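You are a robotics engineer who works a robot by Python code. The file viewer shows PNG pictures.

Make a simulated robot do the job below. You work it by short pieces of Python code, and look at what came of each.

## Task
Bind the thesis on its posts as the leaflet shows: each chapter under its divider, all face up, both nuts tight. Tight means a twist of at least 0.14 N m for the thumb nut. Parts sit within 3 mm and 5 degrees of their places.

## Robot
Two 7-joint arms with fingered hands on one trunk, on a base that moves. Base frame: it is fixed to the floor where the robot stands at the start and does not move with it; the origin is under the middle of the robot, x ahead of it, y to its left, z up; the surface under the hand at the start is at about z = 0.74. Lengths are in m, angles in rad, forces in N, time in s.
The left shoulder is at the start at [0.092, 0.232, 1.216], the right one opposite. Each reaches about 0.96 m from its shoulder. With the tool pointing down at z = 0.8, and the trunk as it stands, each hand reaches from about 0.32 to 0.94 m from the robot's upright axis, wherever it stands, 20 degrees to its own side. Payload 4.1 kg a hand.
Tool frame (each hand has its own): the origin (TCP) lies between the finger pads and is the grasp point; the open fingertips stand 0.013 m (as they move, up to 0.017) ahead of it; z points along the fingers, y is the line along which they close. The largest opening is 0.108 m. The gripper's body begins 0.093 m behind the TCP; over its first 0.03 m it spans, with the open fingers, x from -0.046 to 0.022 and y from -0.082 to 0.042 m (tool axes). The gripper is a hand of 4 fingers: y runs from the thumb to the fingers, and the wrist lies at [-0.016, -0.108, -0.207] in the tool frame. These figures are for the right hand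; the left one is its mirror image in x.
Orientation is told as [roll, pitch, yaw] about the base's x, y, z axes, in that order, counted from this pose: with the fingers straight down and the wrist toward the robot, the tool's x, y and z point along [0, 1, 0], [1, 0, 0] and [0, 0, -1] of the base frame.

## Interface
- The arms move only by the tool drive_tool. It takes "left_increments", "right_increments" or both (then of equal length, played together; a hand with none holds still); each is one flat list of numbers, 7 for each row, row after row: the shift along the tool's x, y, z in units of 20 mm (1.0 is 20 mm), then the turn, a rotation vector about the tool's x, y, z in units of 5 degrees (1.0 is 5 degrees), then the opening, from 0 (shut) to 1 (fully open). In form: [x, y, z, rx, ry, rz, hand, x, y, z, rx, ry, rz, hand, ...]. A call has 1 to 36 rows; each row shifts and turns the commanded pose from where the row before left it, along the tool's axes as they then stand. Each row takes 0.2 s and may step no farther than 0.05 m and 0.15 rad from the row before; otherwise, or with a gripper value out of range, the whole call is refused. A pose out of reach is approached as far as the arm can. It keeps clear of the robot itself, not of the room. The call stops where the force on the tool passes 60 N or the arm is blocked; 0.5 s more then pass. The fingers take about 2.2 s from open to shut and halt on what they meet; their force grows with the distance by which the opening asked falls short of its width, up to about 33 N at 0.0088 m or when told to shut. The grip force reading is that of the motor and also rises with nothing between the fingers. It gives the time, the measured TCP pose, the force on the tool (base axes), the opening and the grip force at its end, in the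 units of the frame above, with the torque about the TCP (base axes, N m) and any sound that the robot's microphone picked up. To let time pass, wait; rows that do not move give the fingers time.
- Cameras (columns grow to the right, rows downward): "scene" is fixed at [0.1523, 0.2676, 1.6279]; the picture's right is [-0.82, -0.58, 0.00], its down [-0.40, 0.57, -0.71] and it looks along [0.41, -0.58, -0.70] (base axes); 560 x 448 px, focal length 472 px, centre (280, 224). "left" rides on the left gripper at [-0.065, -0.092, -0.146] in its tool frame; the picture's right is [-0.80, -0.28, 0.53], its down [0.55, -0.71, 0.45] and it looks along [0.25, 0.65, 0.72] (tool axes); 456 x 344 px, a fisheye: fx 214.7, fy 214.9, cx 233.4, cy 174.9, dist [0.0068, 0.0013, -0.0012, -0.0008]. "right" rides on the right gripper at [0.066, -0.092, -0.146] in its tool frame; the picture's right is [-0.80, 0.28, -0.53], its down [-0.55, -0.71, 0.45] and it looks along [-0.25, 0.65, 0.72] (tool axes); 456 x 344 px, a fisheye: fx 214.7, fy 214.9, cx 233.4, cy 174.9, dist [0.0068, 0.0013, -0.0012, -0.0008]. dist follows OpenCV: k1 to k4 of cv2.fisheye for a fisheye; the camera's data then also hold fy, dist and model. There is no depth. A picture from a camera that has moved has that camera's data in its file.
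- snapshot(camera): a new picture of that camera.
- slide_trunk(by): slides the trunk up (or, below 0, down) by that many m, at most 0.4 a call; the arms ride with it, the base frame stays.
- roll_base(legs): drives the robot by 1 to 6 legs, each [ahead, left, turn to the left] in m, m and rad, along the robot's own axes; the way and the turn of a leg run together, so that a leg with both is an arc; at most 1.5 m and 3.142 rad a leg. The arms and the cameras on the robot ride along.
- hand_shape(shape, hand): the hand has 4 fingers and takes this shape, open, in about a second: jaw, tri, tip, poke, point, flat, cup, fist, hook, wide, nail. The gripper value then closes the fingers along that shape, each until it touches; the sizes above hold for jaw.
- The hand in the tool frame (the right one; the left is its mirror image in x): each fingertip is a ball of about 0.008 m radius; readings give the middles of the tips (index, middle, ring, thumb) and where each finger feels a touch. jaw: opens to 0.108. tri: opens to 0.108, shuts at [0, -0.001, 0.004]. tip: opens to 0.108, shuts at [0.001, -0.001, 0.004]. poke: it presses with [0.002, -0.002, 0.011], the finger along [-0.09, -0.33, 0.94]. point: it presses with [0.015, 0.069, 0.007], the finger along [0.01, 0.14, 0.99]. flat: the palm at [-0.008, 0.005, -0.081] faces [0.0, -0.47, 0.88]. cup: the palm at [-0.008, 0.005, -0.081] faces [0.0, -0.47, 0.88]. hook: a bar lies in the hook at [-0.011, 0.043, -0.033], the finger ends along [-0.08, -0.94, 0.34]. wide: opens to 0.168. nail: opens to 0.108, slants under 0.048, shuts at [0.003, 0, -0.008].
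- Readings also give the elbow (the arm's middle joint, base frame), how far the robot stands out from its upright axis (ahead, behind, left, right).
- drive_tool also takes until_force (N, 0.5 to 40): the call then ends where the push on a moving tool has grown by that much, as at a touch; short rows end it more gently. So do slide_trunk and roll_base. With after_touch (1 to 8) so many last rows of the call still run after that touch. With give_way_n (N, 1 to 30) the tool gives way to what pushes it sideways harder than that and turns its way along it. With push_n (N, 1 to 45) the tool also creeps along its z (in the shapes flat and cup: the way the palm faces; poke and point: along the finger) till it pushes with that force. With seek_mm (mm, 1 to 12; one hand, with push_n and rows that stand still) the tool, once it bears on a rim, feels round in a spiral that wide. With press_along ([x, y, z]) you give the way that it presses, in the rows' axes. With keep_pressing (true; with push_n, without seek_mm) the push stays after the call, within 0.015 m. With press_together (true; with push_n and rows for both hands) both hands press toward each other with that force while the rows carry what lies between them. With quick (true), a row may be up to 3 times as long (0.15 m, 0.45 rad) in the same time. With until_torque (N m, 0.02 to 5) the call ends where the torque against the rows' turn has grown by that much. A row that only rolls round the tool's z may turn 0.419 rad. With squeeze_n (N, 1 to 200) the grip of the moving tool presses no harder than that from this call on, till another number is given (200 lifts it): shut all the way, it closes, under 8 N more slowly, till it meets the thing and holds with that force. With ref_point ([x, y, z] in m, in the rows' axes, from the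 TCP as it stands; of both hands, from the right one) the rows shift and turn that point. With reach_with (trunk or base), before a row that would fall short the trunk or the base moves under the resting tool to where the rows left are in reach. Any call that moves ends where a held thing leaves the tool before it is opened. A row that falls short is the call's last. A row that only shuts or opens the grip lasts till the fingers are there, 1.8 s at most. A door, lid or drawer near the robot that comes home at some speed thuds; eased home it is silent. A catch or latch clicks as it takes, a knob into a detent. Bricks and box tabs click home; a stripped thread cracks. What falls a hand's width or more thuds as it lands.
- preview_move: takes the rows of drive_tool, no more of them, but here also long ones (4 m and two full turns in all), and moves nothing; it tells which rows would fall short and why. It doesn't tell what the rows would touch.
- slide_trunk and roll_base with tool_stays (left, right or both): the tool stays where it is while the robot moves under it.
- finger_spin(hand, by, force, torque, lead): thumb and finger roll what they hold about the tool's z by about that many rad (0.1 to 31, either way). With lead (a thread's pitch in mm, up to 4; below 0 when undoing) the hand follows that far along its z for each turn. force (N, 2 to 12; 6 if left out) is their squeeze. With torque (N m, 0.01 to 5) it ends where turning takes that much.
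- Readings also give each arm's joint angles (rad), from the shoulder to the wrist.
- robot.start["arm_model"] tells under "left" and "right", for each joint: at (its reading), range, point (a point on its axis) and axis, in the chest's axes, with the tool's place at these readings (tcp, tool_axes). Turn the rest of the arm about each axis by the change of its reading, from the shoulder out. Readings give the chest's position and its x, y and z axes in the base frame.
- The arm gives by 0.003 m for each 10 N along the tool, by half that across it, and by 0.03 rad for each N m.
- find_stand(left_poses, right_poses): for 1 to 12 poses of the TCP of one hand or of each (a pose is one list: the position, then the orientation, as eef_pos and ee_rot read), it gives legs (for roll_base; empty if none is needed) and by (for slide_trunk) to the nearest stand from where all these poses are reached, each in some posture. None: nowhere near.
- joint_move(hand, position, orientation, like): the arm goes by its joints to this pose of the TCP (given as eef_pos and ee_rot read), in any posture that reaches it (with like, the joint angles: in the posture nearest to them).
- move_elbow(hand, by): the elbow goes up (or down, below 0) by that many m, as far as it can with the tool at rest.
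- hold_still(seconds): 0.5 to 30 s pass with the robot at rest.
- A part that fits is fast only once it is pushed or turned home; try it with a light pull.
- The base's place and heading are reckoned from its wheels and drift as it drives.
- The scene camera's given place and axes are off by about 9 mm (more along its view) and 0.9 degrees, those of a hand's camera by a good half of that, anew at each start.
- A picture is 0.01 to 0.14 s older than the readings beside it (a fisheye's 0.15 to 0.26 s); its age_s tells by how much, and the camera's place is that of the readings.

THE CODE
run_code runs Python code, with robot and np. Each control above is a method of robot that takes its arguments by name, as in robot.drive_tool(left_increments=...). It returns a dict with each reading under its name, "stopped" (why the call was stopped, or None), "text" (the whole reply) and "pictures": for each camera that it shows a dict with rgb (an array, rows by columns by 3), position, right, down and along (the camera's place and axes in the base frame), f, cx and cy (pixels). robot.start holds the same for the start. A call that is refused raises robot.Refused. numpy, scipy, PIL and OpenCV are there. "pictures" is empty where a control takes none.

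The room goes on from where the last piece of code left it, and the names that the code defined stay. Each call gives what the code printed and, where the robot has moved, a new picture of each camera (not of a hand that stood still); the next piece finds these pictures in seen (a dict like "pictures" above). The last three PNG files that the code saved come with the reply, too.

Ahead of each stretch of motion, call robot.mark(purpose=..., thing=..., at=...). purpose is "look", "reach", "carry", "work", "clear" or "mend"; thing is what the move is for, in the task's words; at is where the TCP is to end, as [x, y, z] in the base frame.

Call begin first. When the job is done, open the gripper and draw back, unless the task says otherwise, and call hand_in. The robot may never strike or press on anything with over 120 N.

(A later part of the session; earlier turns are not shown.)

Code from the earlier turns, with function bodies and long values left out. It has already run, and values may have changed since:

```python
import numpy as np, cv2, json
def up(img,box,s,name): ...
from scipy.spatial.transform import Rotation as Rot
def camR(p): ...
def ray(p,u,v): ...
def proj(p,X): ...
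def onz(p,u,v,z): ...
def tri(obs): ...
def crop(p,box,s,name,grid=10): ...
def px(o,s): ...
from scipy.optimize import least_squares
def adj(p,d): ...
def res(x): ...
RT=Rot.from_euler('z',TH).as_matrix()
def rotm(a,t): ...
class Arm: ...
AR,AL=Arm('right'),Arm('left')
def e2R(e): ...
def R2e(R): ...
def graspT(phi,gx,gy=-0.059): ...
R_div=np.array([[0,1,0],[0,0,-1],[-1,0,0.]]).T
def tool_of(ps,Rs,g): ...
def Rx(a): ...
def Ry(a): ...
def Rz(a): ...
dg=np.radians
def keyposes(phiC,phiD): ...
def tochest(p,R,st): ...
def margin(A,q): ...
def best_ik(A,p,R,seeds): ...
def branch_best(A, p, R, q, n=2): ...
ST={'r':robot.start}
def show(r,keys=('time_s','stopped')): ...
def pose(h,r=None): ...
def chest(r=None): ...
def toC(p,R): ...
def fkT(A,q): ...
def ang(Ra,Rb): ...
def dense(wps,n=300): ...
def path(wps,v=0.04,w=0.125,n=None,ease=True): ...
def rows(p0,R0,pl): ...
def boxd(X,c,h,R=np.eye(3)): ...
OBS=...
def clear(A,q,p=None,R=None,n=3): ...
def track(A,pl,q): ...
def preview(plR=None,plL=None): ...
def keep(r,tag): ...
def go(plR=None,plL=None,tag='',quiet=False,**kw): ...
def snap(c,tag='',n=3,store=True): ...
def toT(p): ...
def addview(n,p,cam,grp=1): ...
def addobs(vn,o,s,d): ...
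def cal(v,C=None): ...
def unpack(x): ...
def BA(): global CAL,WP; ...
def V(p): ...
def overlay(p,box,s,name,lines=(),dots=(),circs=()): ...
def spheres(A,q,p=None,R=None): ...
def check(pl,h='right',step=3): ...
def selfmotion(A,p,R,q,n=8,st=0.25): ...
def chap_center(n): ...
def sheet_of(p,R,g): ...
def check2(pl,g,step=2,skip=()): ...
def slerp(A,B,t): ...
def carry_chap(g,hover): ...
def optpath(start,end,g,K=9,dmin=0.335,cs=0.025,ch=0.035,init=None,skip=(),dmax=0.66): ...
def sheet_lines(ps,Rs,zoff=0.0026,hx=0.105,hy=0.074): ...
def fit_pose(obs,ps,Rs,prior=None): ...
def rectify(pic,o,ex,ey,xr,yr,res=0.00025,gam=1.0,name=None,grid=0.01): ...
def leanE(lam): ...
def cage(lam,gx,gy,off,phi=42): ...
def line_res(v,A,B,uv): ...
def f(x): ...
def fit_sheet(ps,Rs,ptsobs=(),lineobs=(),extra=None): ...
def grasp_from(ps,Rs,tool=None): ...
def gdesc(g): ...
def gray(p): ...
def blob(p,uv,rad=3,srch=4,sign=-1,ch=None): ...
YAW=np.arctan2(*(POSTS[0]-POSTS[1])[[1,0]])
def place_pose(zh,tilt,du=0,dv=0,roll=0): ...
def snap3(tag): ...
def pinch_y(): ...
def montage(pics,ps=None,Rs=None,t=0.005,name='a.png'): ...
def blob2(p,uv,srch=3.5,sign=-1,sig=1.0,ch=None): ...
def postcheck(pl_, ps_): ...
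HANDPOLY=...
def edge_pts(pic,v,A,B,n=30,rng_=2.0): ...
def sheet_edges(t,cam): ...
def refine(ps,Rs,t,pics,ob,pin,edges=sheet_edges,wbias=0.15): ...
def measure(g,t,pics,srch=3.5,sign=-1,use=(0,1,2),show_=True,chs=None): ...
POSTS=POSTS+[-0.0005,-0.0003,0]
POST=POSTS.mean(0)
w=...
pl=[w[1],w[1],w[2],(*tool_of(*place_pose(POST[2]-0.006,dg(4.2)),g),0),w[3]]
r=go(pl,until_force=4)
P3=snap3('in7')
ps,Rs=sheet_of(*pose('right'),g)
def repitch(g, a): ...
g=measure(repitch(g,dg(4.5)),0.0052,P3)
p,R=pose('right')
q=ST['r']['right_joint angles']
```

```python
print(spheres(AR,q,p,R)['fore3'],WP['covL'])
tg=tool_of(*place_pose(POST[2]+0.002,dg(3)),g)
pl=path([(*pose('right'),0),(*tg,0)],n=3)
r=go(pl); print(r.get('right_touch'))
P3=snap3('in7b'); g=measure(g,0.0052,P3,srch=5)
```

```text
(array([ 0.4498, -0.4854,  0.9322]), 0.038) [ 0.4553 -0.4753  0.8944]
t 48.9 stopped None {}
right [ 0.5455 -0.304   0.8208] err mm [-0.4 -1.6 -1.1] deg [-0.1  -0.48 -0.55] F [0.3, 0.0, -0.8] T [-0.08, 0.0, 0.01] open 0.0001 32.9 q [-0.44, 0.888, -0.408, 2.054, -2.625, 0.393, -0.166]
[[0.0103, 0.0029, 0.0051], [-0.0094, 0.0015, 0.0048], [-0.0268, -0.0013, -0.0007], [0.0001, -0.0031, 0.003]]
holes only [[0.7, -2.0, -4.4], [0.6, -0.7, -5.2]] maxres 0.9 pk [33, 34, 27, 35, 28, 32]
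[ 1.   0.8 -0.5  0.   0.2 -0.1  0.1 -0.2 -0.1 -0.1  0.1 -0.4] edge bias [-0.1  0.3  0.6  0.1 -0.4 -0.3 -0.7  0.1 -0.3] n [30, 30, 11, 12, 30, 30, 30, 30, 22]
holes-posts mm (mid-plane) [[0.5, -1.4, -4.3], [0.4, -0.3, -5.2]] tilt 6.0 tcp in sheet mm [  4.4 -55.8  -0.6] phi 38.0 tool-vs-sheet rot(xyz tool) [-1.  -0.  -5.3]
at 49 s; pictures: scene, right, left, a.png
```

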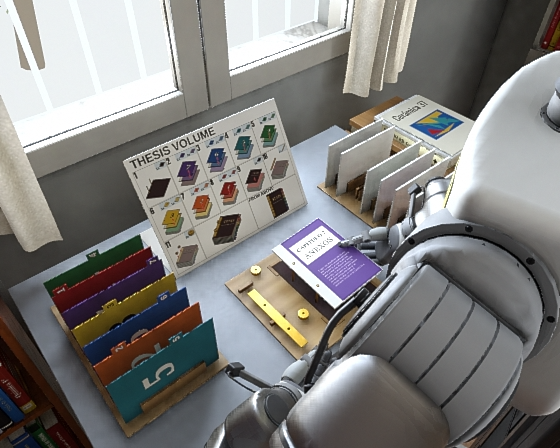

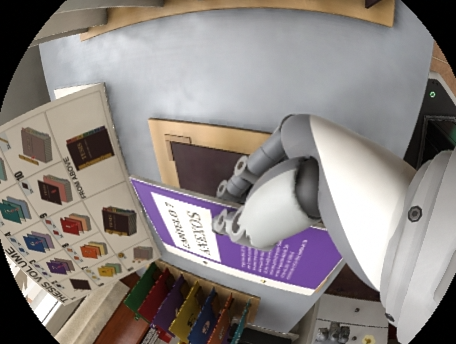

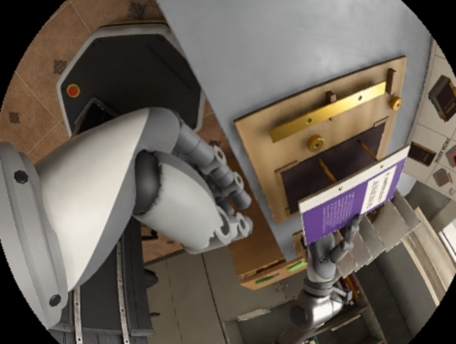

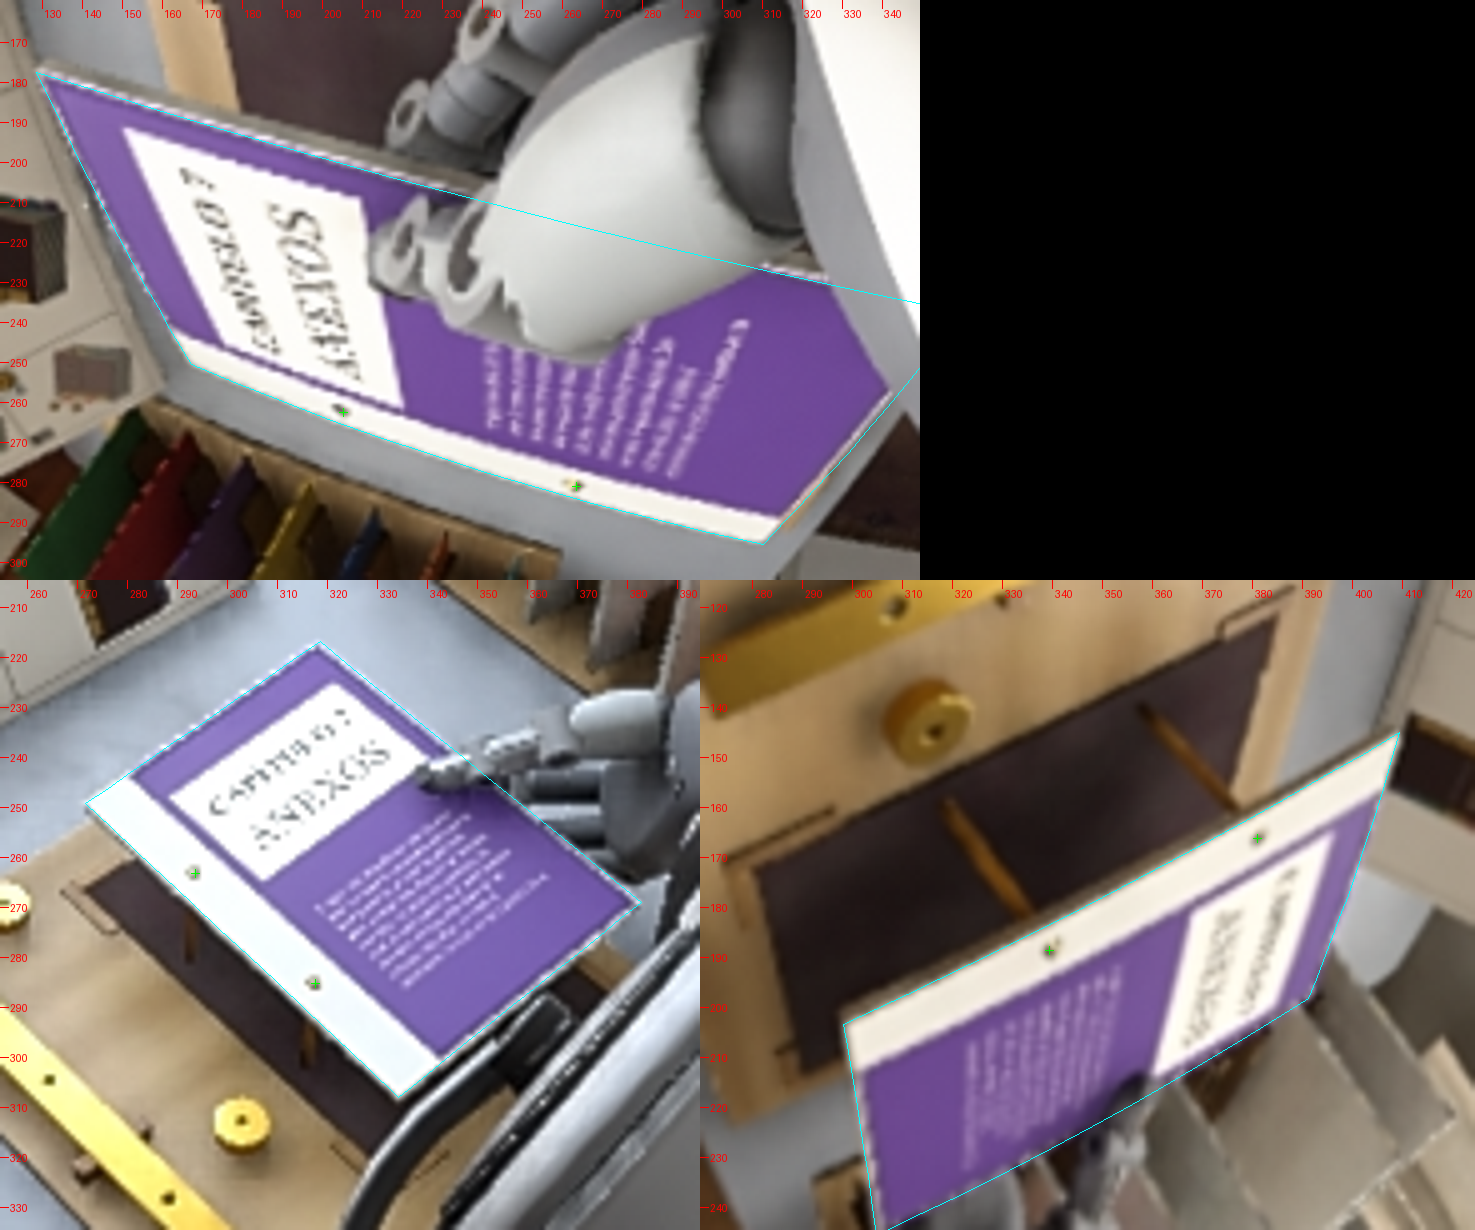

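```python
def release_path(g,zs,t,deep=0.012,beta=37,tilt=8,op=0.2,gap=0.0165):
    # zs: top of the stack before this sheet
    phi=np.arctan2(g[1][0,2],g[1][1,2]); p,R=pose('right')
    a=tool_of(*place_pose(POST[2]-deep,dg(tilt)),g)
    Rl=Rz(YAW)@graspT(phi,0)[1]; Rb=Rl@Rx(-dg(beta))
    f0=a[0]+a[1]@np.array([-0.01,0.006,0.004]); fo=np.array([-0.01,0.0175,0.004])
    f2=np.array([f0[0],f0[1]-0.003,zs+gap])
    R1=slerp(a[1],Rb,0.3); f1=f0*0.75+f2*0.25-[0,0,0.002]
    R2=slerp(a[1],Rb,0.65); f15=f0*0.35+f2*0.65
    f3=f2+[-0.008,-0.047,0.0]
    return [(p,R,0),(*a,0),(f1-R1@fo,R1,op),(f15-R2@fo,R2,op),(f2-Rb@fo,Rb,op),(f3-Rb@fo,Rb,op)]
w=release_path(g,0.751,0.0052)
pl=[w[1],w[1]]+[(w[1][0]*0.6+w[2][0]*0.4,slerp(w[1][1],w[2][1],0.4),0.2)]+path(w[2:5],v=0.012,w=0.09)
pl=[w[1],(w[1][0]*0.7+w[2][0]*0.3,slerp(w[1][1],w[2][1],0.3),0.2),(w[1][0]*0.35+w[2][0]*0.65,slerp(w[1][1],w[2][1],0.65),0.2),w[2]]+path(w[2:5],v=0.012,w=0.09)
check(pl,step=1); preview(pl)
```

```text
0 [ 0.5468 -0.3027  0.8176] [-0.43  0.87 -0.4   2.05 -2.61  0.44 -0.2 ] 0.0 [(0.014, 'fore3', 'crack'), (0.019, 'pipM', 'board')]
1 [ 0.5474 -0.3017  0.8171] [-0.43  0.86 -0.38  2.07 -2.58  0.53 -0.22] 0.0 [(0.021, 'fore3', 'crack'), (0.021, 'pipM', 'board')]
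2 [ 0.548  -0.3005  0.8165] [-0.42  0.84 -0.36  2.09 -2.57  0.63 -0.23] 0.0 [(0.022, 'pipM', 'board'), (0.023, 'pipR', 'board')]
3 [ 0.5486 -0.2994  0.816 ] [-0.4   0.82 -0.34  2.11 -2.56  0.73 -0.22] 0.0 [(0.024, 'pipM', 'board'), (0.026, 'pipR', 'board')]
4 [ 0.5492 -0.2993  0.8131] [-0.39  0.81 -0.33  2.11 -2.55  0.79 -0.22] 0.0 [(0.023, 'pipM', 'board'), (0.024, 'pipR', 'board')]
5 [ 0.5502 -0.2991  0.8074] [-0.36  0.8  -0.33  2.11 -2.55  0.89 -0.2 ] 0.0 [(0.02, 'pipM', 'board'), (0.022, 'pipR', 'board')]
6 [ 0.5515 -0.2988  0.8002] [-0.31  0.79 -0.34  2.11 -2.54  1.02 -0.17] 0.0 [(0.017, 'pipM', 'board'), (0.02, 'pipR', 'board')]
7 [ 0.5528 -0.2985  0.7928] [-0.26  0.78 -0.36  2.1  -2.52  1.13 -0.14] 0.0 [(0.014, 'pipM', 'board'), (0.017, 'pipI', 'board')]
8 [ 0.5538 -0.2984  0.7869] [-0.21  0.78 -0.38  2.08 -2.51  1.21 -0.11] 0.0 [(0.012, 'pipM', 'board'), (0.014, 'pipI', 'board')]
9 [ 0.5542 -0.2983  0.7839] [-0.18  0.78 -0.4   2.07 -2.5   1.25 -0.09] 0.0 [(0.011, 'pipM', 'board'), (0.012, 'pipI', 'board')]
every row is in reach
right fingertips at the last pose, as now bent (base frame): [[0.467, -0.435, 0.775], [0.455, -0.42, 0.777], [0.443, -0.408, 0.781], [0.468, -0.424, 0.789]]
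at 49 s; pictures: scene
```

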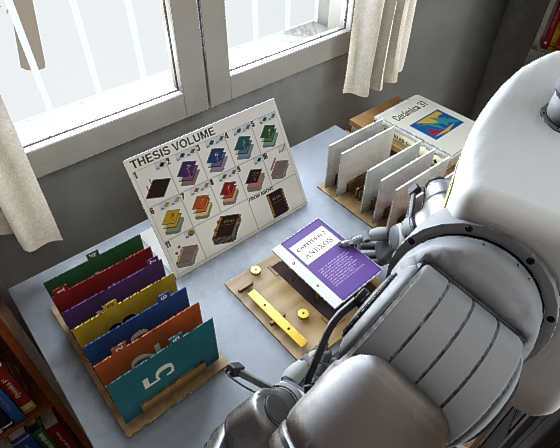

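```python
CMD={}
def start(h):
    p,R=pose(h)
    if h in CMD and np.linalg.norm(CMD[h][0]-p)<0.006 and ang(CMD[h][1],R)<0.03:
        return 0.5*CMD[h][0]+0.5*p,slerp(CMD[h][1],R,0.5)
    return p,R
def go(plR=None,plL=None,tag='',**kw):
    if plR is not None: kw['right_increments']=rows(*start('right'),plR)
    if plL is not None: kw['left_increments']=rows(*start('left'),plL)
    r=robot.drive_tool(**kw); ST['r']=r
    print('t',r['time_s'],'stopped',r['stopped'],'heard',r.get('heard'))
    for h,pl in(('right',plR),('left',plL)):
        if pl is not None:
            if r['stopped']: CMD.pop(h,None)
            else: CMD[h]=pl[-1][:2]
            p,R=pose(h); print(h,p,'err mm',np.round((p-pl[-1][0])*1e3,1),'deg',np.round(np.degrees(Rot.from_matrix(R@pl[-1][1].T).as_rotvec()),2),'F',r[h+'_wrist_force'],'T',r[h+'_torque'],'open',r[h+'_opening'],r[h+'_grasp_force'],'q',r[h+'_joint angles'],'touch',r.get(h+'_touch'))
    return r
CMD['right']=tg
r=go(pl)
P3=snap3('down7'); montage(P3)
```

```text
t 51.3 stopped None heard None
right [ 0.5564 -0.2987  0.7831] err mm [ 2.2 -0.5 -0.8] deg [-0.06 -0.26  0.2 ] F [0.6, -0.4, 0.2] T [0.0, 0.0, 0.01] open 0.0225 0.0 q [-0.183, 0.784, -0.4, 2.079, -2.508, 1.251, -0.089] touch [None, None, [-0.0276, 0.0125, -0.0032], None]
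at 51 s; pictures: scene, right, a.png
```

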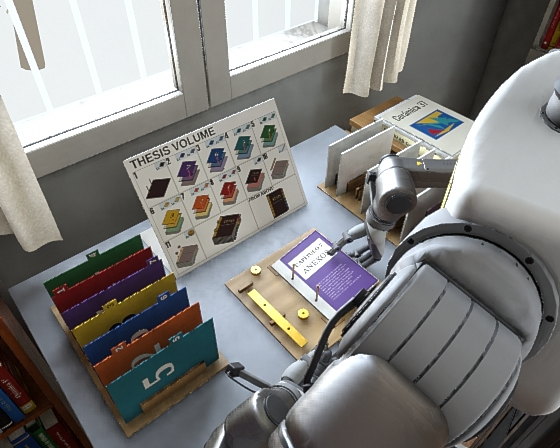

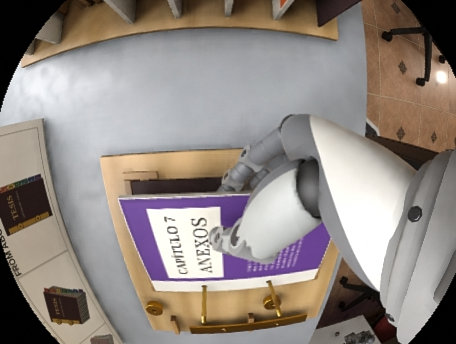

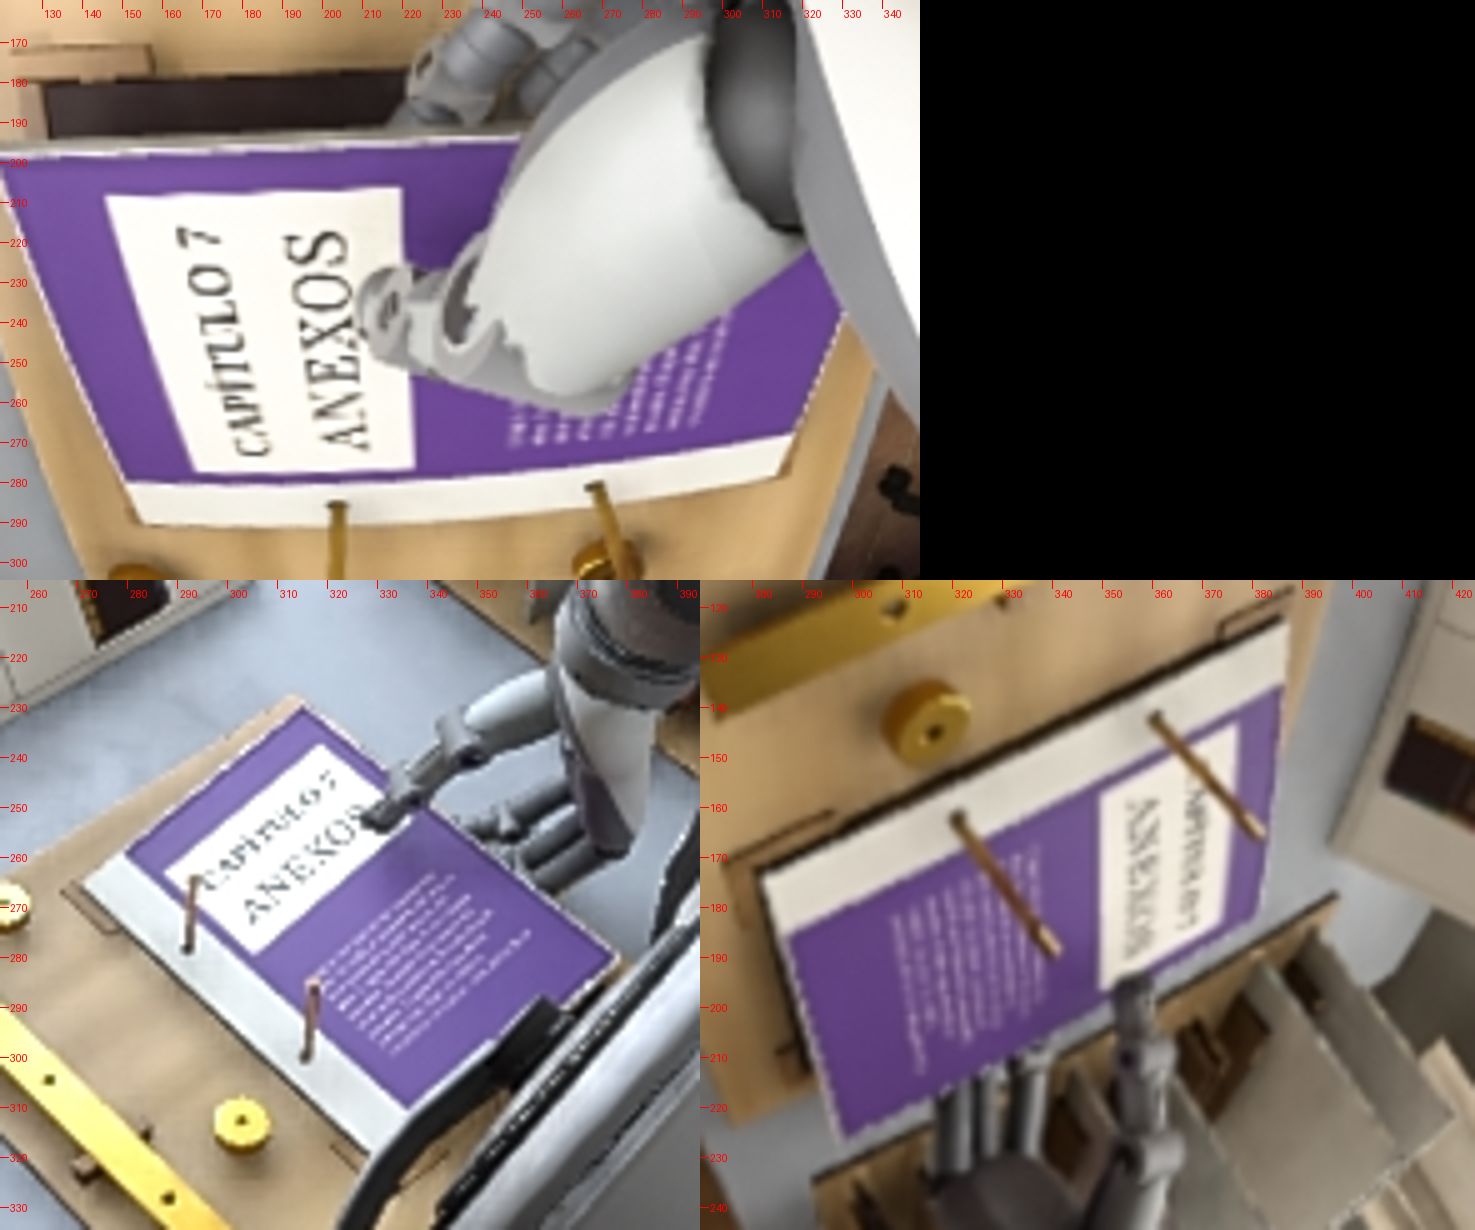

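```python
PD7=P3
for k in['d5','d2','d6','d3','d7','d1','d4']: print(k,WP.get(k+'R'),WP.get(k+'L'))
R_divT=Rz(dg(-0.7))@R_div
DU={n:WP['d%dR'%n][0]+0.0013 for n in range(1,8)}; DZ=np.mean([WP['d%dR'%n][2] for n in range(1,8)]); DV=np.mean([WP['d%dR'%n][1] for n in range(1,8)])+0.1045
print(DU,DV,DZ)
def div_pose(n,pitch=0): return np.array([DU[n],DV,DZ-0.074]),R_divT
def div_tool(n,phi=38,gx=-0.015,depth=0.013,pitch=0,off=0):
    p,R=tool_of(*div_pose(n),graspT(dg(phi),gx,-0.074+depth)); D=rotm(R_divT[:,0],-dg(pitch))
    return p+R_divT[:,2]*off,D@R
pt,Rt=div_tool(7,pitch=8); print(pt,pt+Rt@[-0.016,-0.108,-0.207],div_tool(7)[0]+div_tool(7)[1]@[-0.016,-0.108,-0.207])
p,R=pose('right'); out=w[5]
hd7=(pt+[0,0,0.045],Rt)
w2=[(p,R,0.2),out,(out[0]+[0.0,-0.008,0.04],out[1],0.2),(np.array([0.585,-0.22,0.93]),slerp(out[1],Rt,0.4),0.2),(np.array([0.68,0.03,0.985]),slerp(out[1],Rt,0.88),0.2),(pt+[-0.003,-0.01,0.075],Rt,0.2),(*hd7,0.2)]
pl=path(w2[:2],v=0.02)[:-1]+path(w2[1:],v=0.042,w=0.12); print(len(pl)); check(pl,step=2); preview(pl)
```

```text
d5 [0.5316 0.0619 0.8945] [0.5325 0.2722 0.8965]
d2 [0.5787 0.0623 0.8941] [0.5797 0.2728 0.8943]
d6 [0.6249 0.0629 0.8941] [0.6256 0.2711 0.8943]
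d3 [0.6716 0.0619 0.8944] [0.6729 0.272  0.8942]
d7 [0.7175 0.0622 0.8944] [0.7188 0.2711 0.8942]
d1 [0.7633 0.0624 0.8941] None
d4 [0.8094 0.0623 0.8939] [0.8111 0.2709 0.8941]
{1: np.float64(0.7645892534667931), 2: np.float64(0.5800377186197149), 3: np.float64(0.6728717201804946), 4: np.float64(0.8106670638573241), 5: np.float64(0.5329142127697359), 6: np.float64(0.6261975253035289), 7: np.float64(0.7187514833903491)} 0.1667729595559674 0.8942131628115473
[0.7186 0.1518 0.8812] [0.5886 0.0133 1.018 ] [0.6089 0.0131 1.0345]
27
0 [ 0.5552 -0.3042  0.7832] [-0.18  0.81 -0.4   2.06 -2.49  1.22 -0.09] 0.0 [(0.01, 'pipM', 'board'), (0.011, 'pipI', 'board')]
2 [ 0.5498 -0.3288  0.7836] [-0.21  0.88 -0.4   2.06 -2.44  1.16 -0.1 ] 0.0 [(0.014, 'pipR', 'board'), (0.017, 'pipM', 'board')]
4 [ 0.5462 -0.3492  0.7997] [-0.24  0.96 -0.38  2.1  -2.38  1.13 -0.09] 0.0 [(0.034, 'pipM', 'table'), (0.036, 'pipI', 'table')]
6 [ 0.5502 -0.3387  0.8636] [-0.19  1.04 -0.35  2.26 -2.37  1.24 -0.03] 0.0 [(0.053, 'knI', 'crack'), (0.058, 'palm', 'crack')]
8 [ 0.5596 -0.3055  0.8914] [-0.05  1.04 -0.44  2.36 -2.48  1.35 -0.07] 0.0 [(0.085, 'knI', 'crack'), (0.095, 'wrist', 'torso')]
10 [ 0.5697 -0.2704  0.9095] [ 0.08  1.   -0.55  2.41 -2.59  1.44 -0.16] 0.0 [(0.075, 'wrist', 'torso'), (0.112, 'ring', 'torso')]
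12 [ 0.5815 -0.2313  0.9255] [ 0.22  0.95 -0.66  2.43 -2.69  1.51 -0.27] 0.0 [(0.066, 'wrist', 'torso'), (0.113, 'ring', 'torso')]
14 [ 0.5973 -0.1847  0.9434] [ 0.39  0.88 -0.77  2.41 -2.76  1.58 -0.4 ] 0.0 [(0.073, 'wrist', 'torso'), (0.115, 'pipR', 'posts')]
16 [ 0.6165 -0.1351  0.9595] [ 0.54  0.81 -0.87  2.36 -2.82  1.59 -0.53] 0.0 [(0.094, 'wrist', 'torso'), (0.127, 'pipR', 'posts')]
18 [ 0.6378 -0.0817  0.9729] [ 0.7   0.74 -0.98  2.27 -2.86  1.55 -0.65] 0.0 [(0.122, 'wrist', 'torso'), (0.149, 'elbow', 'crack')]
20 [ 0.6614 -0.0212  0.9823] [ 0.95  0.69 -1.17  2.14 -2.86  1.45 -0.69] 0.0 [(0.133, 'pipI', 'drack'), (0.139, 'pipM', 'drack')]
22 [0.6876 0.0528 0.9837] [ 1.12  0.57 -1.29  1.93 -2.86  1.31 -0.79] 0.0 [(0.088, 'pipR', 'drack'), (0.092, 'pipM', 'drack')]
24 [0.7114 0.1282 0.9652] [ 1.28  0.41 -1.45  1.66 -2.86  1.12 -0.81] 0.0 [(0.057, 'pipR', 'drack'), (0.07, 'pipM', 'drack')]
26 [0.7186 0.1518 0.9262] [ 1.38  0.3  -1.65  1.49 -2.86  1.02 -0.62] 0.0 [(0.019, 'pipR', 'drack'), (0.031, 'pipM', 'drack')]
every row is in reach
right fingertips at the last pose, as now bent (base frame): [[0.754, -0.03, 0.93], [0.752, -0.045, 0.919], [0.749, -0.06, 0.911], [0.717, -0.028, 0.92]]
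at 51 s; pictures: scene
```

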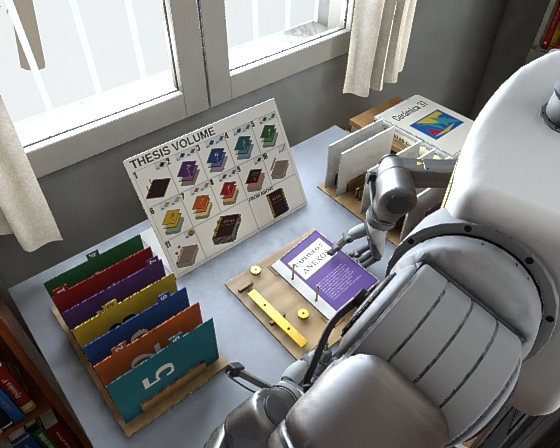

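```python
robot.mark(purpose='clear',thing='chapter 7',at=list(RT@(out[0]+[0,-0.003,0.02])))
r=go(path([(p,R,0.2),out,(out[0]+[0,-0.003,0.02],out[1],0.2)],v=0.02))
P3=snap3('laid7'); montage(P3,*place_pose(0.751+0.0026,0),0.0052); PL7=P3
p,R=pose('right')
w2=[(p,R,0.2),(np.array([0.555,-0.325,0.86]),slerp(R,Rt,0.08),0.2),(np.array([0.59,-0.2,0.935]),slerp(R,Rt,0.42),0.2),(np.array([0.68,0.03,0.975]),slerp(R,Rt,0.88),0.2),(pt+[-0.003,-0.01,0.072],Rt,0.2),(*hd7,0.2)]
pl=path(w2,v=0.042,w=0.125); rr=preview(pl)
if 'every row' in rr['text']:
    robot.mark(purpose='reach',thing='divider 7',at=list(RT@pt))
    r=go(pl); Rd=snap('right','hovd7')
    overlay(Rd,(60,90,330,330),5,'b.png',lines=[(WP['d%dR'%n],WP['d%dR'%n]+[0.0015,0.209,0]) for n in range(1,8)],circs=[(pt+Rt@np.array(t),0.007) for t in r['right_fingertips']])
```

```text
t 52.9 stopped None heard None
right [ 0.5452 -0.3481  0.8043] err mm [-1.   0.1  0.4] deg [-0.2  -0.06  0.12] F [0.7, -0.7, -0.2] T [0.01, -0.02, 0.0] open 0.0222 0.1 q [-0.278, 0.915, -0.323, 2.122, -2.402, 1.178, -0.12] touch None
every row is in reach
right fingertips at the last pose, as now bent (base frame): [[0.755, -0.031, 0.931], [0.753, -0.046, 0.919], [0.751, -0.062, 0.912], [0.719, -0.03, 0.92]]
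t 58.0 stopped None heard None
right [0.7189 0.1509 0.9263] err mm [ 0.3 -0.9  0.1] deg [-0.12  0.27 -0.2 ] F [-0.2, 0.8, -0.1] T [0.01, 0.0, 0.02] open 0.0222 0.1 q [1.372, 0.3, -1.641, 1.51, -2.866, 1.037, -0.628] touch None
at 58 s; pictures: scene, right, left, a.png, b.png
```

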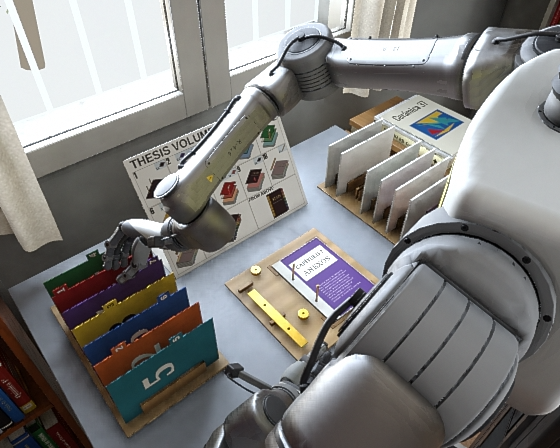

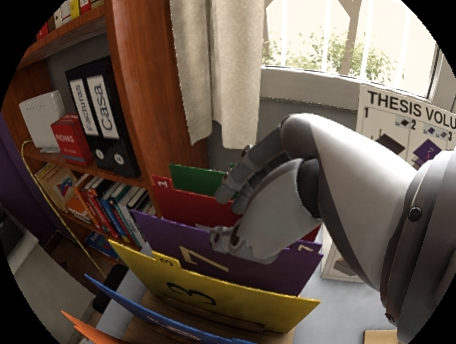

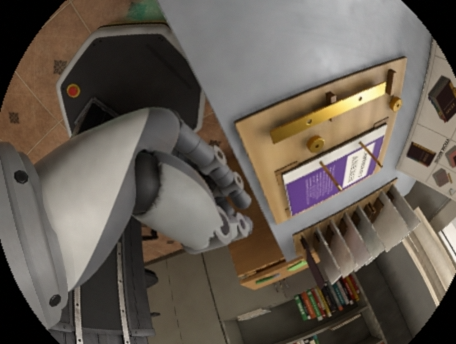

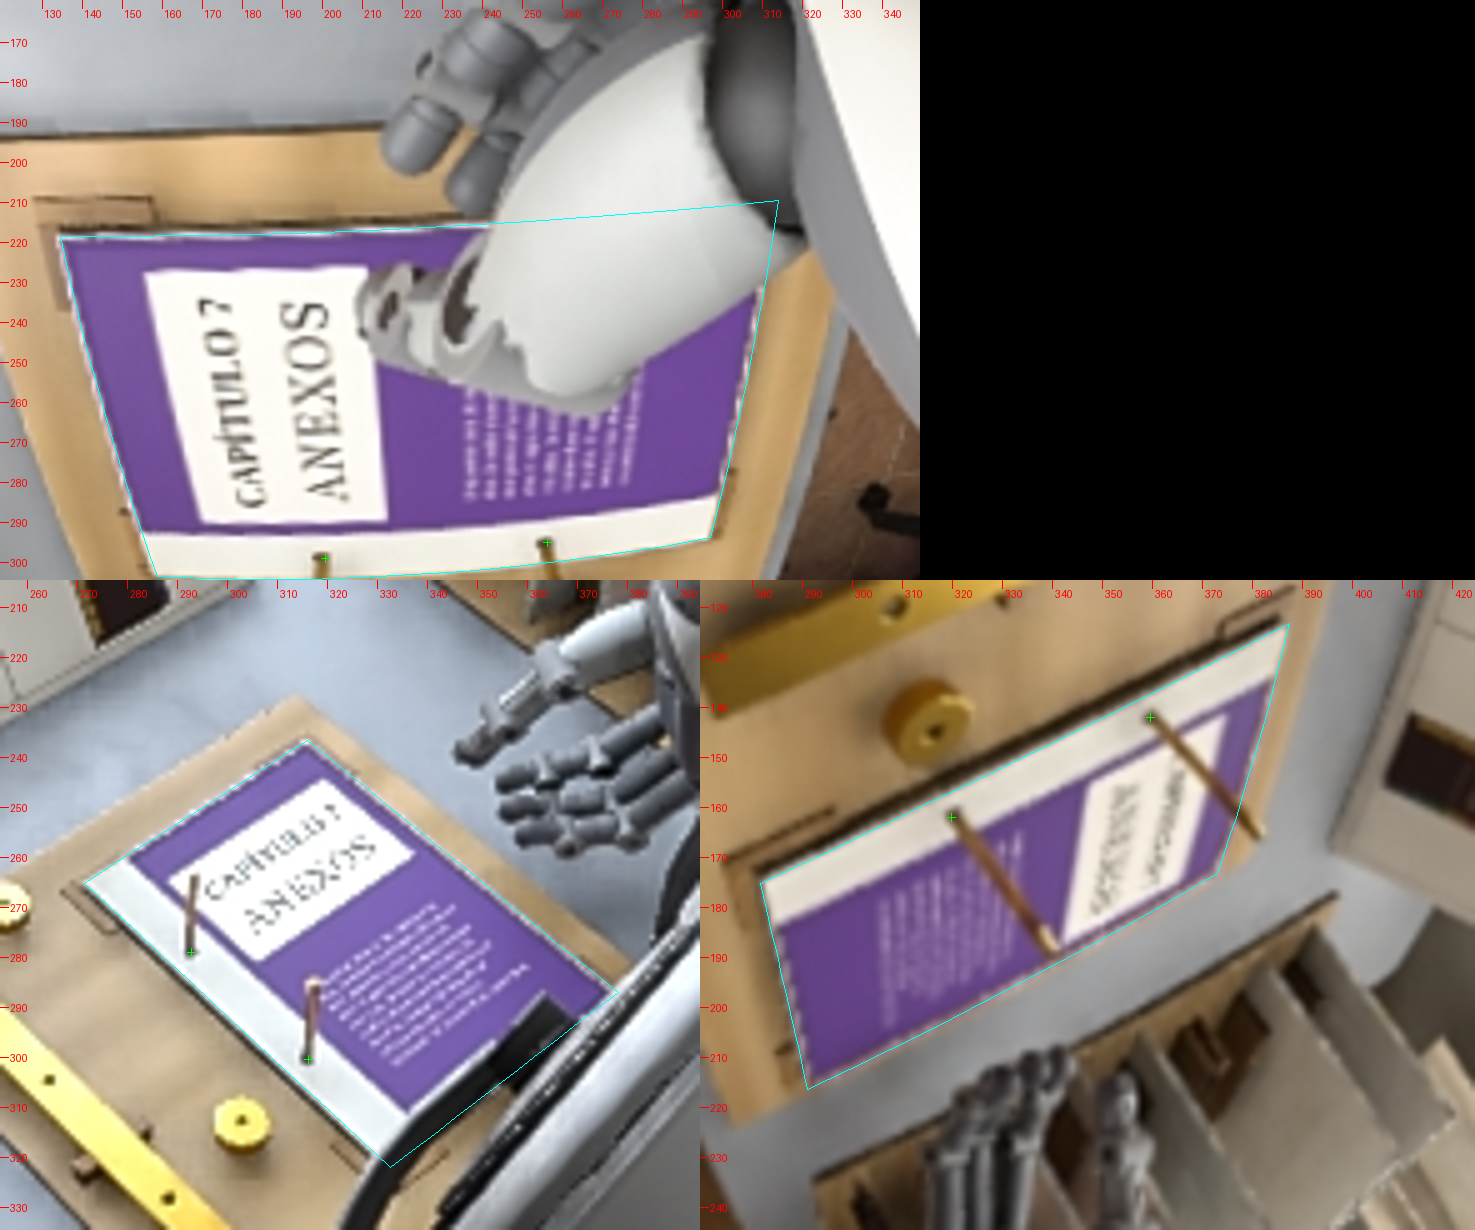

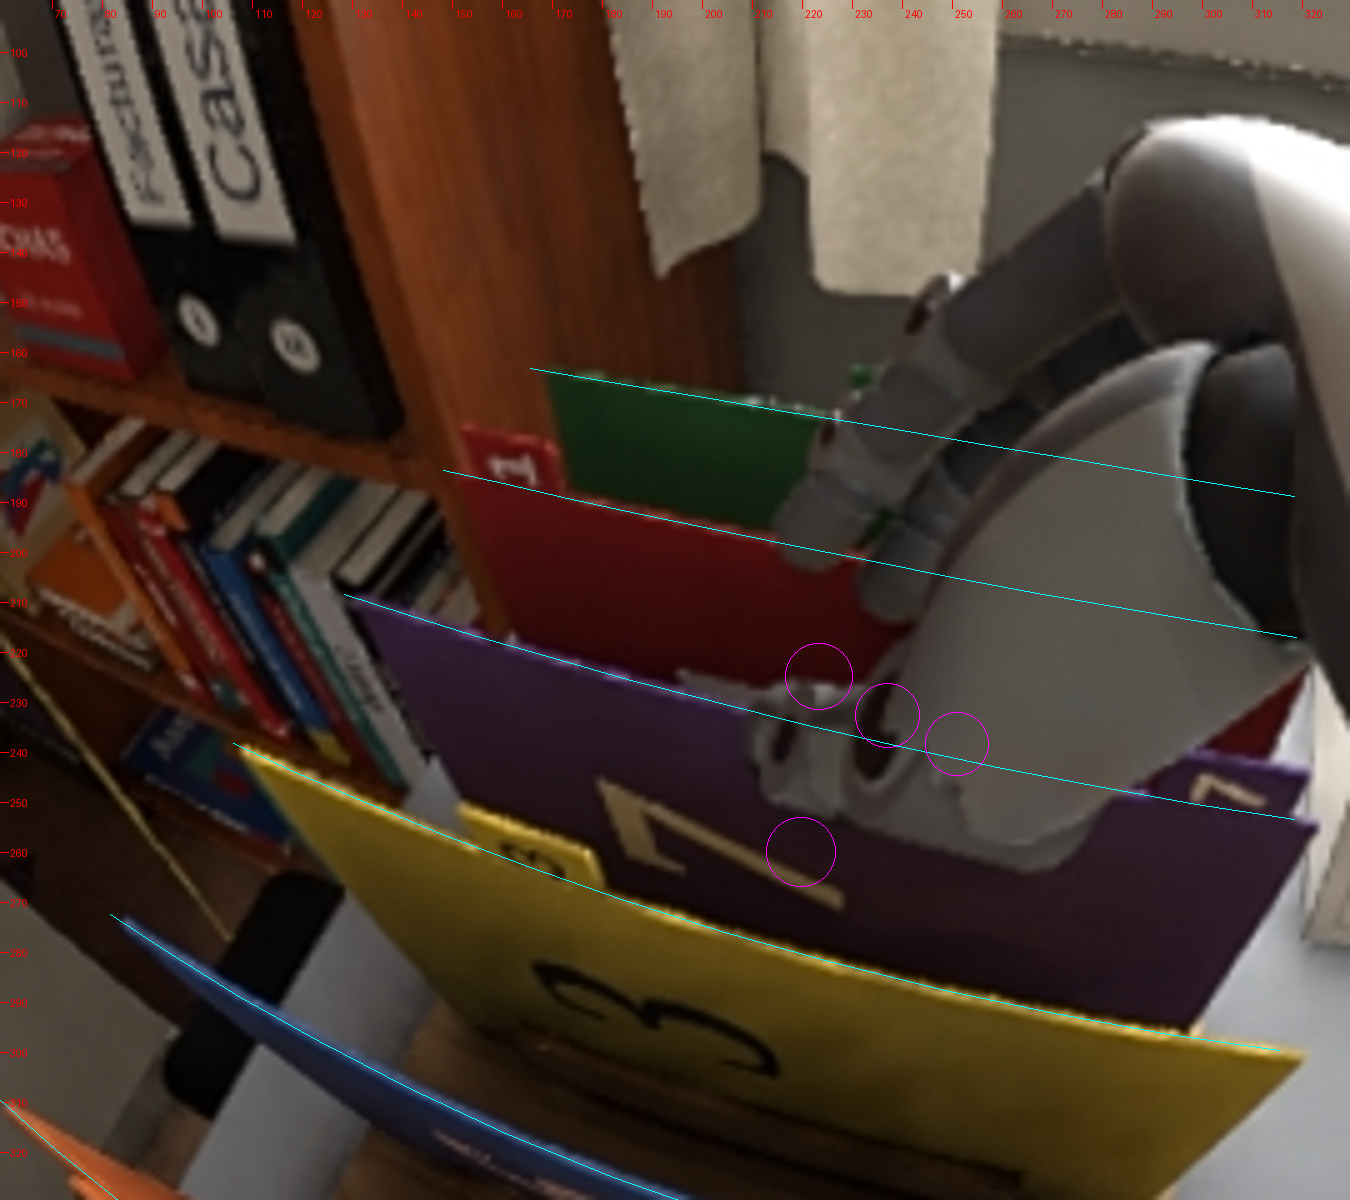

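```python
DV=0.1642
def pick_div(n,pitch=6,pitch2=3,off=0.0015,**kw):
    a=div_tool(n,pitch=pitch,off=off,**kw); b=div_tool(n,pitch=pitch2,**kw)
    p,R=pose('right')
    r=go(path([(p,R,ST['r']['right_opening']/0.108),(a[0]+[0,0,0.02],a[1],0.16),(*a,0.16)],v=0.018),until_force=8) if pitch else go(path([(p,R,0.2),(*a,0.18)],v=0.02))
    if r['stopped']: return None
    r=go([((a[0]+b[0])/2,slerp(a[1],b[1],0.5),0),(*b,0),(*b,0)]); print(r['right_fingertips'])
    return b
b=pick_div(7)
if b is not None:
    gD=graspT(dg(38),-0.015,-0.061); c=div_tool(7)
    robot.mark(purpose='carry',thing='divider 7',at=list(RT@tool_of(*place_pose(0.79,dg(8)),gD)[0]))
    r=go(path([(*pose('right'),0),(c[0]+[0,0,0.02],c[1],0),(c[0]+[0,0,0.07],c[1],0)],v=0.02)); print(r['right_fingertips'])
    Rd=snap('right','liftd7'); ln,ho=sheet_lines(*sheet_of(*pose('right'),gD),0.0008); overlay(Rd,(80,130,350,330),5,'a.png',lines=ln,dots=ho)
```

```text
t 60.3 stopped None heard None
right [0.7165 0.1485 0.8821] err mm [-0.6 -0.7  0.9] deg [-0.3  -0.41 -0.22] F [-3.7, 0.7, 3.9] T [-0.19, -0.19, -0.17] open 0.017 0.0 q [1.421, 0.218, -1.819, 1.41, -2.864, 0.956, -0.44] touch [None, None, [-0.0329, 0.05, -0.0361], None]
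t 61.4 stopped None heard None
right [0.7207 0.1489 0.8801] err mm [ 2.2 -0.3 -1.1] deg [ 0.1   0.02 -0.01] F [-0.1, -0.5, 0.1] T [0.0, 0.0, 0.02] open 0.0 17.7 q [1.424, 0.232, -1.81, 1.389, -2.806, 0.887, -0.461] touch [[0.0084, -0.0007, 0.0046], [-0.0093, -0.001, 0.0047], [-0.0267, -0.0022, -0.0004], [-0.0005, -0.0029, 0.0034]]
[[0.0091, 0.0066, 0.0055], [-0.0095, 0.0058, 0.0054], [-0.0287, 0.0048, 0.0002], [0.0018, -0.0103, 0.0041]]
t 63.1 stopped None heard None
right [0.7184 0.15   0.95  ] err mm [-0.2  0.8 -1.2] deg [0.28 0.57 0.1 ] F [-0.2, -0.4, -1.3] T [-0.03, -0.01, -0.03] open 0.0 32.8 q [1.546, 0.321, -1.766, 1.499, -2.62, 0.873, -0.527] touch [[0.0083, 0.0019, 0.0036], [-0.0083, 0.0002, 0.0036], [-0.0273, -0.0035, -0.0013], [0.0007, -0.001, 0.0029]]
[[0.0075, 0.0061, 0.0036], [-0.0087, 0.0041, 0.0041], [-0.0266, 0.002, 0.0005], [0.001, -0.0058, 0.0034]]
at 63 s; pictures: scene, right, a.png
```

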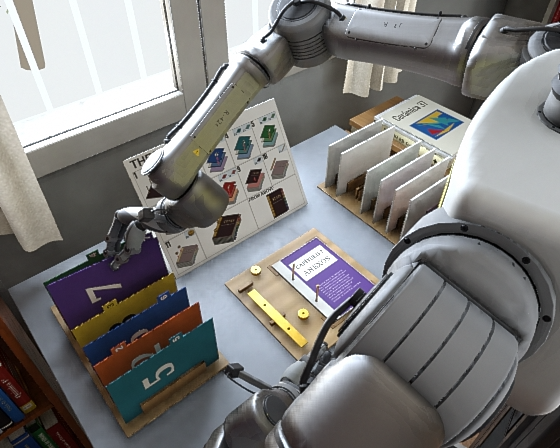

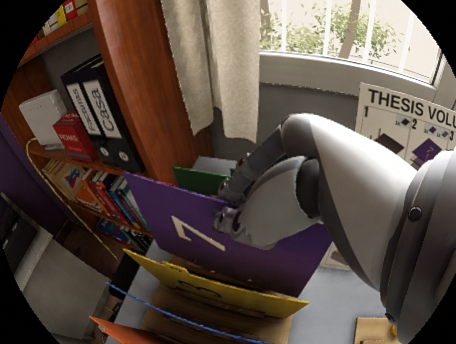

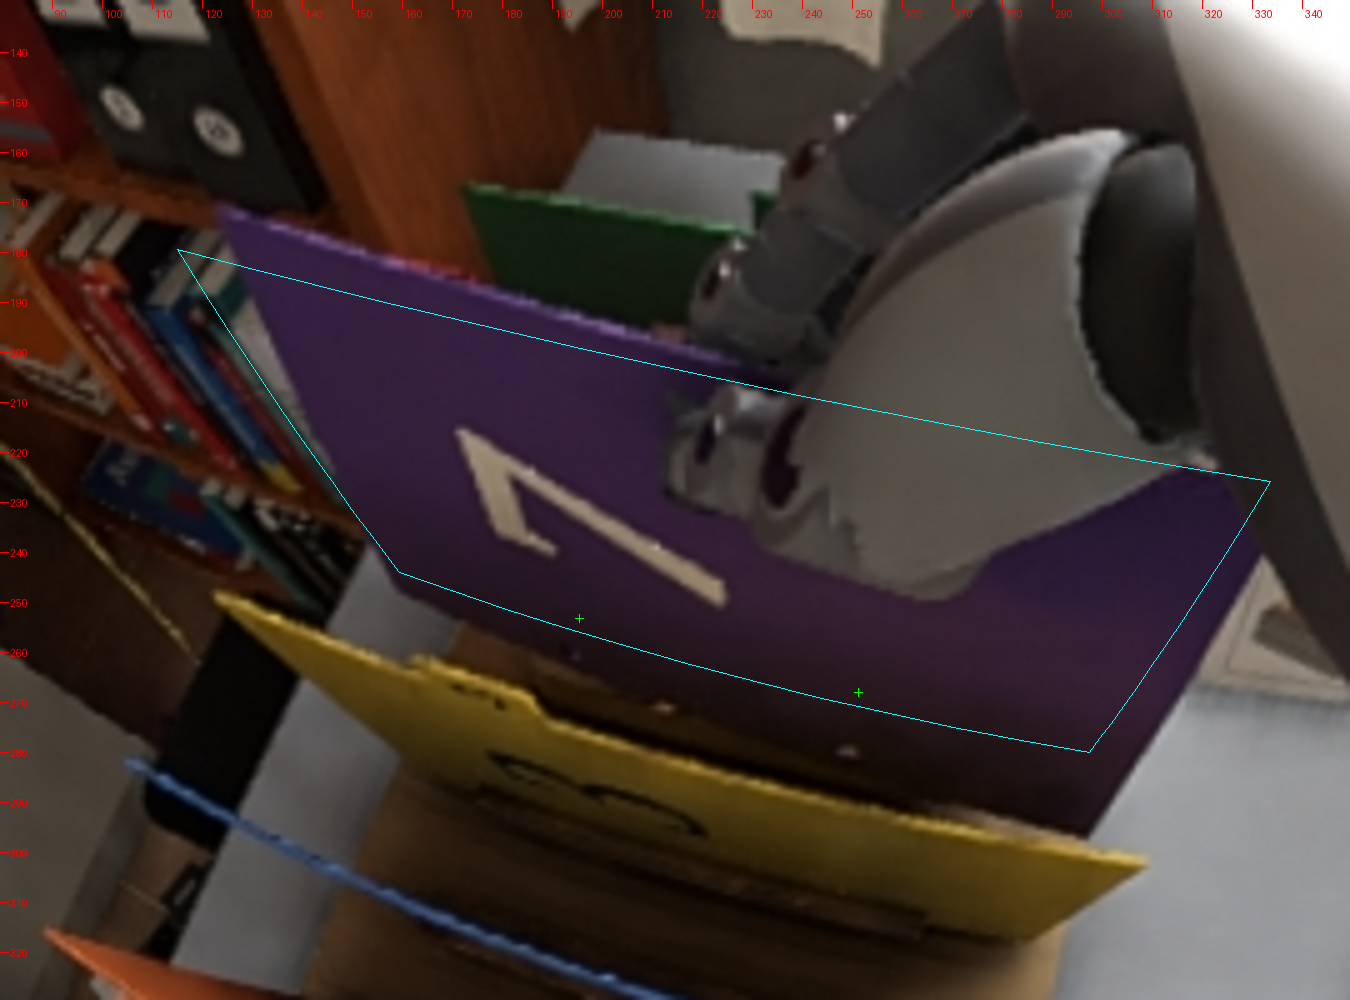

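```python
TD=0.002
def corners(t): return [np.array([a*.105,b*.074,t/2]) for a,b in((1,-1),(-1,-1),(1,1),(-1,1))]
vR=V(Rd); a=px((80,130),5); TF,BF,TS,BS=corners(TD)
p,R=pose('right'); pin=p+R@np.array([0.002,pinch_y(),0.003])
ps,Rs,e=fit_sheet(*sheet_of(p,R,gD),[(vR,TF,a(217,210)),(vR,(0.04,0.062,TD/2),a(576,656)),(vR,(-0.04,0.062,TD/2),a(847,751))],
  [(vR,TF,BF,a(720,362)),(vR,TF,TS,a(332,470)),(vR,BF,BS,a(1255,565)),(vR,BF,BS,a(1100,815))],extra=lambda ps,Rs:[Rs[:,2]@(pin-ps)/0.001])
g=grasp_from(ps,Rs); print(e,gdesc(g)); print([ps+Rs@c for c in corners(TD)])
def carry_div(n,g,hov,z0=None):
    p,R=pose('right'); c,Rs=div_pose(n)
    a=tool_of(c+[0,0,max(0.09,p[2]-DZ+0.04)],Rs,g); top=tool_of(c+[-0.004,-0.025,0.185],Rs,g)
    mid=optpath(top,hov,g,K=8,dmin=0.30,cs=0.035,init=lambda ts:np.array([top[0]*(1-t)+hov[0]*t+np.sin(np.pi*t)*np.array([0.0,-0.03,0.06]) for t in ts]))
    return [(p,R,0),(*a,0),(*top,0)]+[(*m,0) for m in mid]+[(*hov,0)]
OBS['lhand']=(np.array([0.345,0.02,0.89]),np.array([0.075,0.15,0.09]),np.eye(3))
hov=tool_of(*place_pose(POST[2]+0.03,dg(10)),g)
w=carry_div(7,g,hov); hov2=tool_of(*place_pose(POST[2]+0.011,dg(10)),g)
pl=path(w+[(*hov2,0)],v=0.036,w=0.11); print(len(pl)); check2(pl,g); rr=preview(pl)
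```

```text
[-0.1  0.1 -0.8 -0.6  0.7  0.4 -0.2  0.1 -0.1  0.2  0.3] tcp in sheet mm [-12.9 -59.    0. ] phi 38.8 tool-vs-sheet rot(xyz tool) [-2.7 -0.2 -8.5]
[array([0.7308, 0.2674, 0.9636]), array([0.7106, 0.0584, 0.966 ]), array([0.7104, 0.2677, 0.8171]), array([0.6902, 0.0587, 0.8195])]
25
0 [0.718 0.151 0.953] [ 1.54  0.33 -1.76  1.5  -2.66  0.87 -0.53] 0.0 [(0.041, 'pipR', 'drack')] sheet [(-0.072, 'drack'), (0.077, 'table')]
2 [0.718 0.149 0.996] [ 1.59  0.38 -1.74  1.61 -2.73  0.92 -0.56] 0.0 [(0.088, 'pipR', 'drack')] sheet [(-0.048, 'drack'), (0.102, 'leaf')]
4 [0.715 0.127 1.063] [ 1.68  0.5  -1.7   1.74 -2.62  0.95 -0.61] 0.0 [(0.155, 'pipR', 'drack')] sheet [(0.019, 'drack'), (0.131, 'leaf')]
6 [0.698 0.082 1.077] [ 1.62  0.62 -1.62  1.92 -2.62  1.06 -0.47] 0.0 [(0.162, 'pipR', 'drack')] sheet [(0.033, 'drack'), (0.17, 'leaf')]
8 [0.679 0.034 1.073] [ 1.51  0.72 -1.55  2.09 -2.66  1.16 -0.3 ] 0.0 [(0.164, 'pipR', 'drack')] sheet [(0.035, 'drack'), (0.184, 'board')]
10 [ 0.661 -0.014  1.058] [ 1.38  0.81 -1.5   2.23 -2.72  1.24 -0.13] 0.0 [(0.174, 'pipR', 'drack')] sheet [(0.034, 'drack'), (0.165, 'lhand')]
12 [ 0.642 -0.062  1.035] [ 1.22  0.9  -1.46  2.34 -2.8   1.29  0.03] 0.0 [(0.16, 'ring', 'lhand')] sheet [(0.034, 'drack'), (0.128, 'lhand')]
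14 [ 0.623 -0.11   1.007] [ 0.67  0.94 -1.    2.41 -2.86  1.31 -0.17] 0.0 [(0.138, 'ring', 'lhand')] sheet [(0.037, 'drack'), (0.097, 'lhand')]
16 [ 0.603 -0.157  0.976] [ 0.14  0.83 -0.57  2.43 -2.86  1.22 -0.41] 0.0 [(0.098, 'elbow', 'crack')] sheet [(0.059, 'drack'), (0.07, 'lhand')]
18 [ 0.582 -0.203  0.943] [-0.11  0.85 -0.46  2.42 -2.86  1.06 -0.32] 0.0 [(0.097, 'pipR', 'posts')] sheet [(0.05, 'lhand'), (0.076, 'posts')]
20 [ 0.56  -0.249  0.908] [-0.31  0.86 -0.37  2.37 -2.82  0.88 -0.24] 0.0 [(0.098, 'pipR', 'posts')] sheet [(0.035, 'lhand'), (0.057, 'posts')]
22 [ 0.536 -0.294  0.881] [-0.49  0.87 -0.28  2.3  -2.73  0.71 -0.18] 0.0 [(0.078, 'palm', 'crack')] sheet [(0.042, 'lhand'), (0.043, 'posts')]
24 [ 0.53  -0.305  0.846] [-0.53  0.82 -0.29  2.2  -2.7   0.6  -0.23] 0.0 [(0.048, 'pipR', 'board')] sheet [(0.012, 'posts'), (0.047, 'lhand')]
every row is in reach
right fingertips at the last pose, as now bent (base frame): [[0.445, -0.435, 0.842], [0.435, -0.421, 0.84], [0.421, -0.409, 0.838], [0.44, -0.426, 0.852]]
at 63 s; pictures: scene
```

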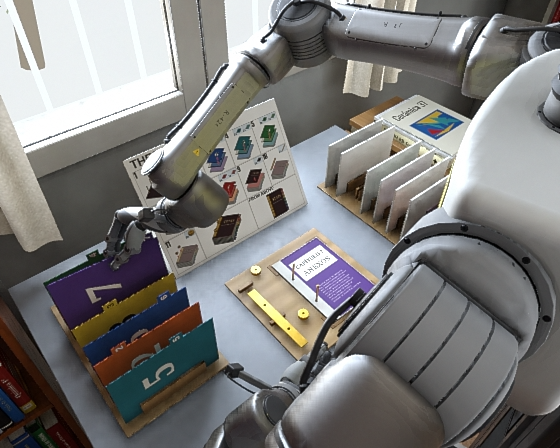

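```python
hov2=tool_of(*place_pose(POST[2]+0.02,dg(9)),g)
pl=path(w+[(*hov2,0)],v=0.036,w=0.11); r=go(pl)
P3=snap3('hovd7'); montage(P3,*sheet_of(*pose('right'),g),TD)
```

```text
t 68.8 stopped None heard None
right [ 0.5311 -0.3086  0.8536] err mm [ 1.6 -3.3  0.8] deg [-0.03  0.02 -0.1 ] F [-0.2, 0.1, -0.5] T [0.02, 0.02, 0.0] open 0.0 32.9 q [-0.599, 0.702, -0.176, 2.189, -2.543, 0.63, -0.483] touch [[0.0094, 0.0019, 0.0035], [-0.0106, -0.0006, 0.0028], [-0.0269, -0.0043, 0.0001], [0.0013, -0.0013, 0.0031]]
at 69 s; pictures: scene, right, left, a.png
```

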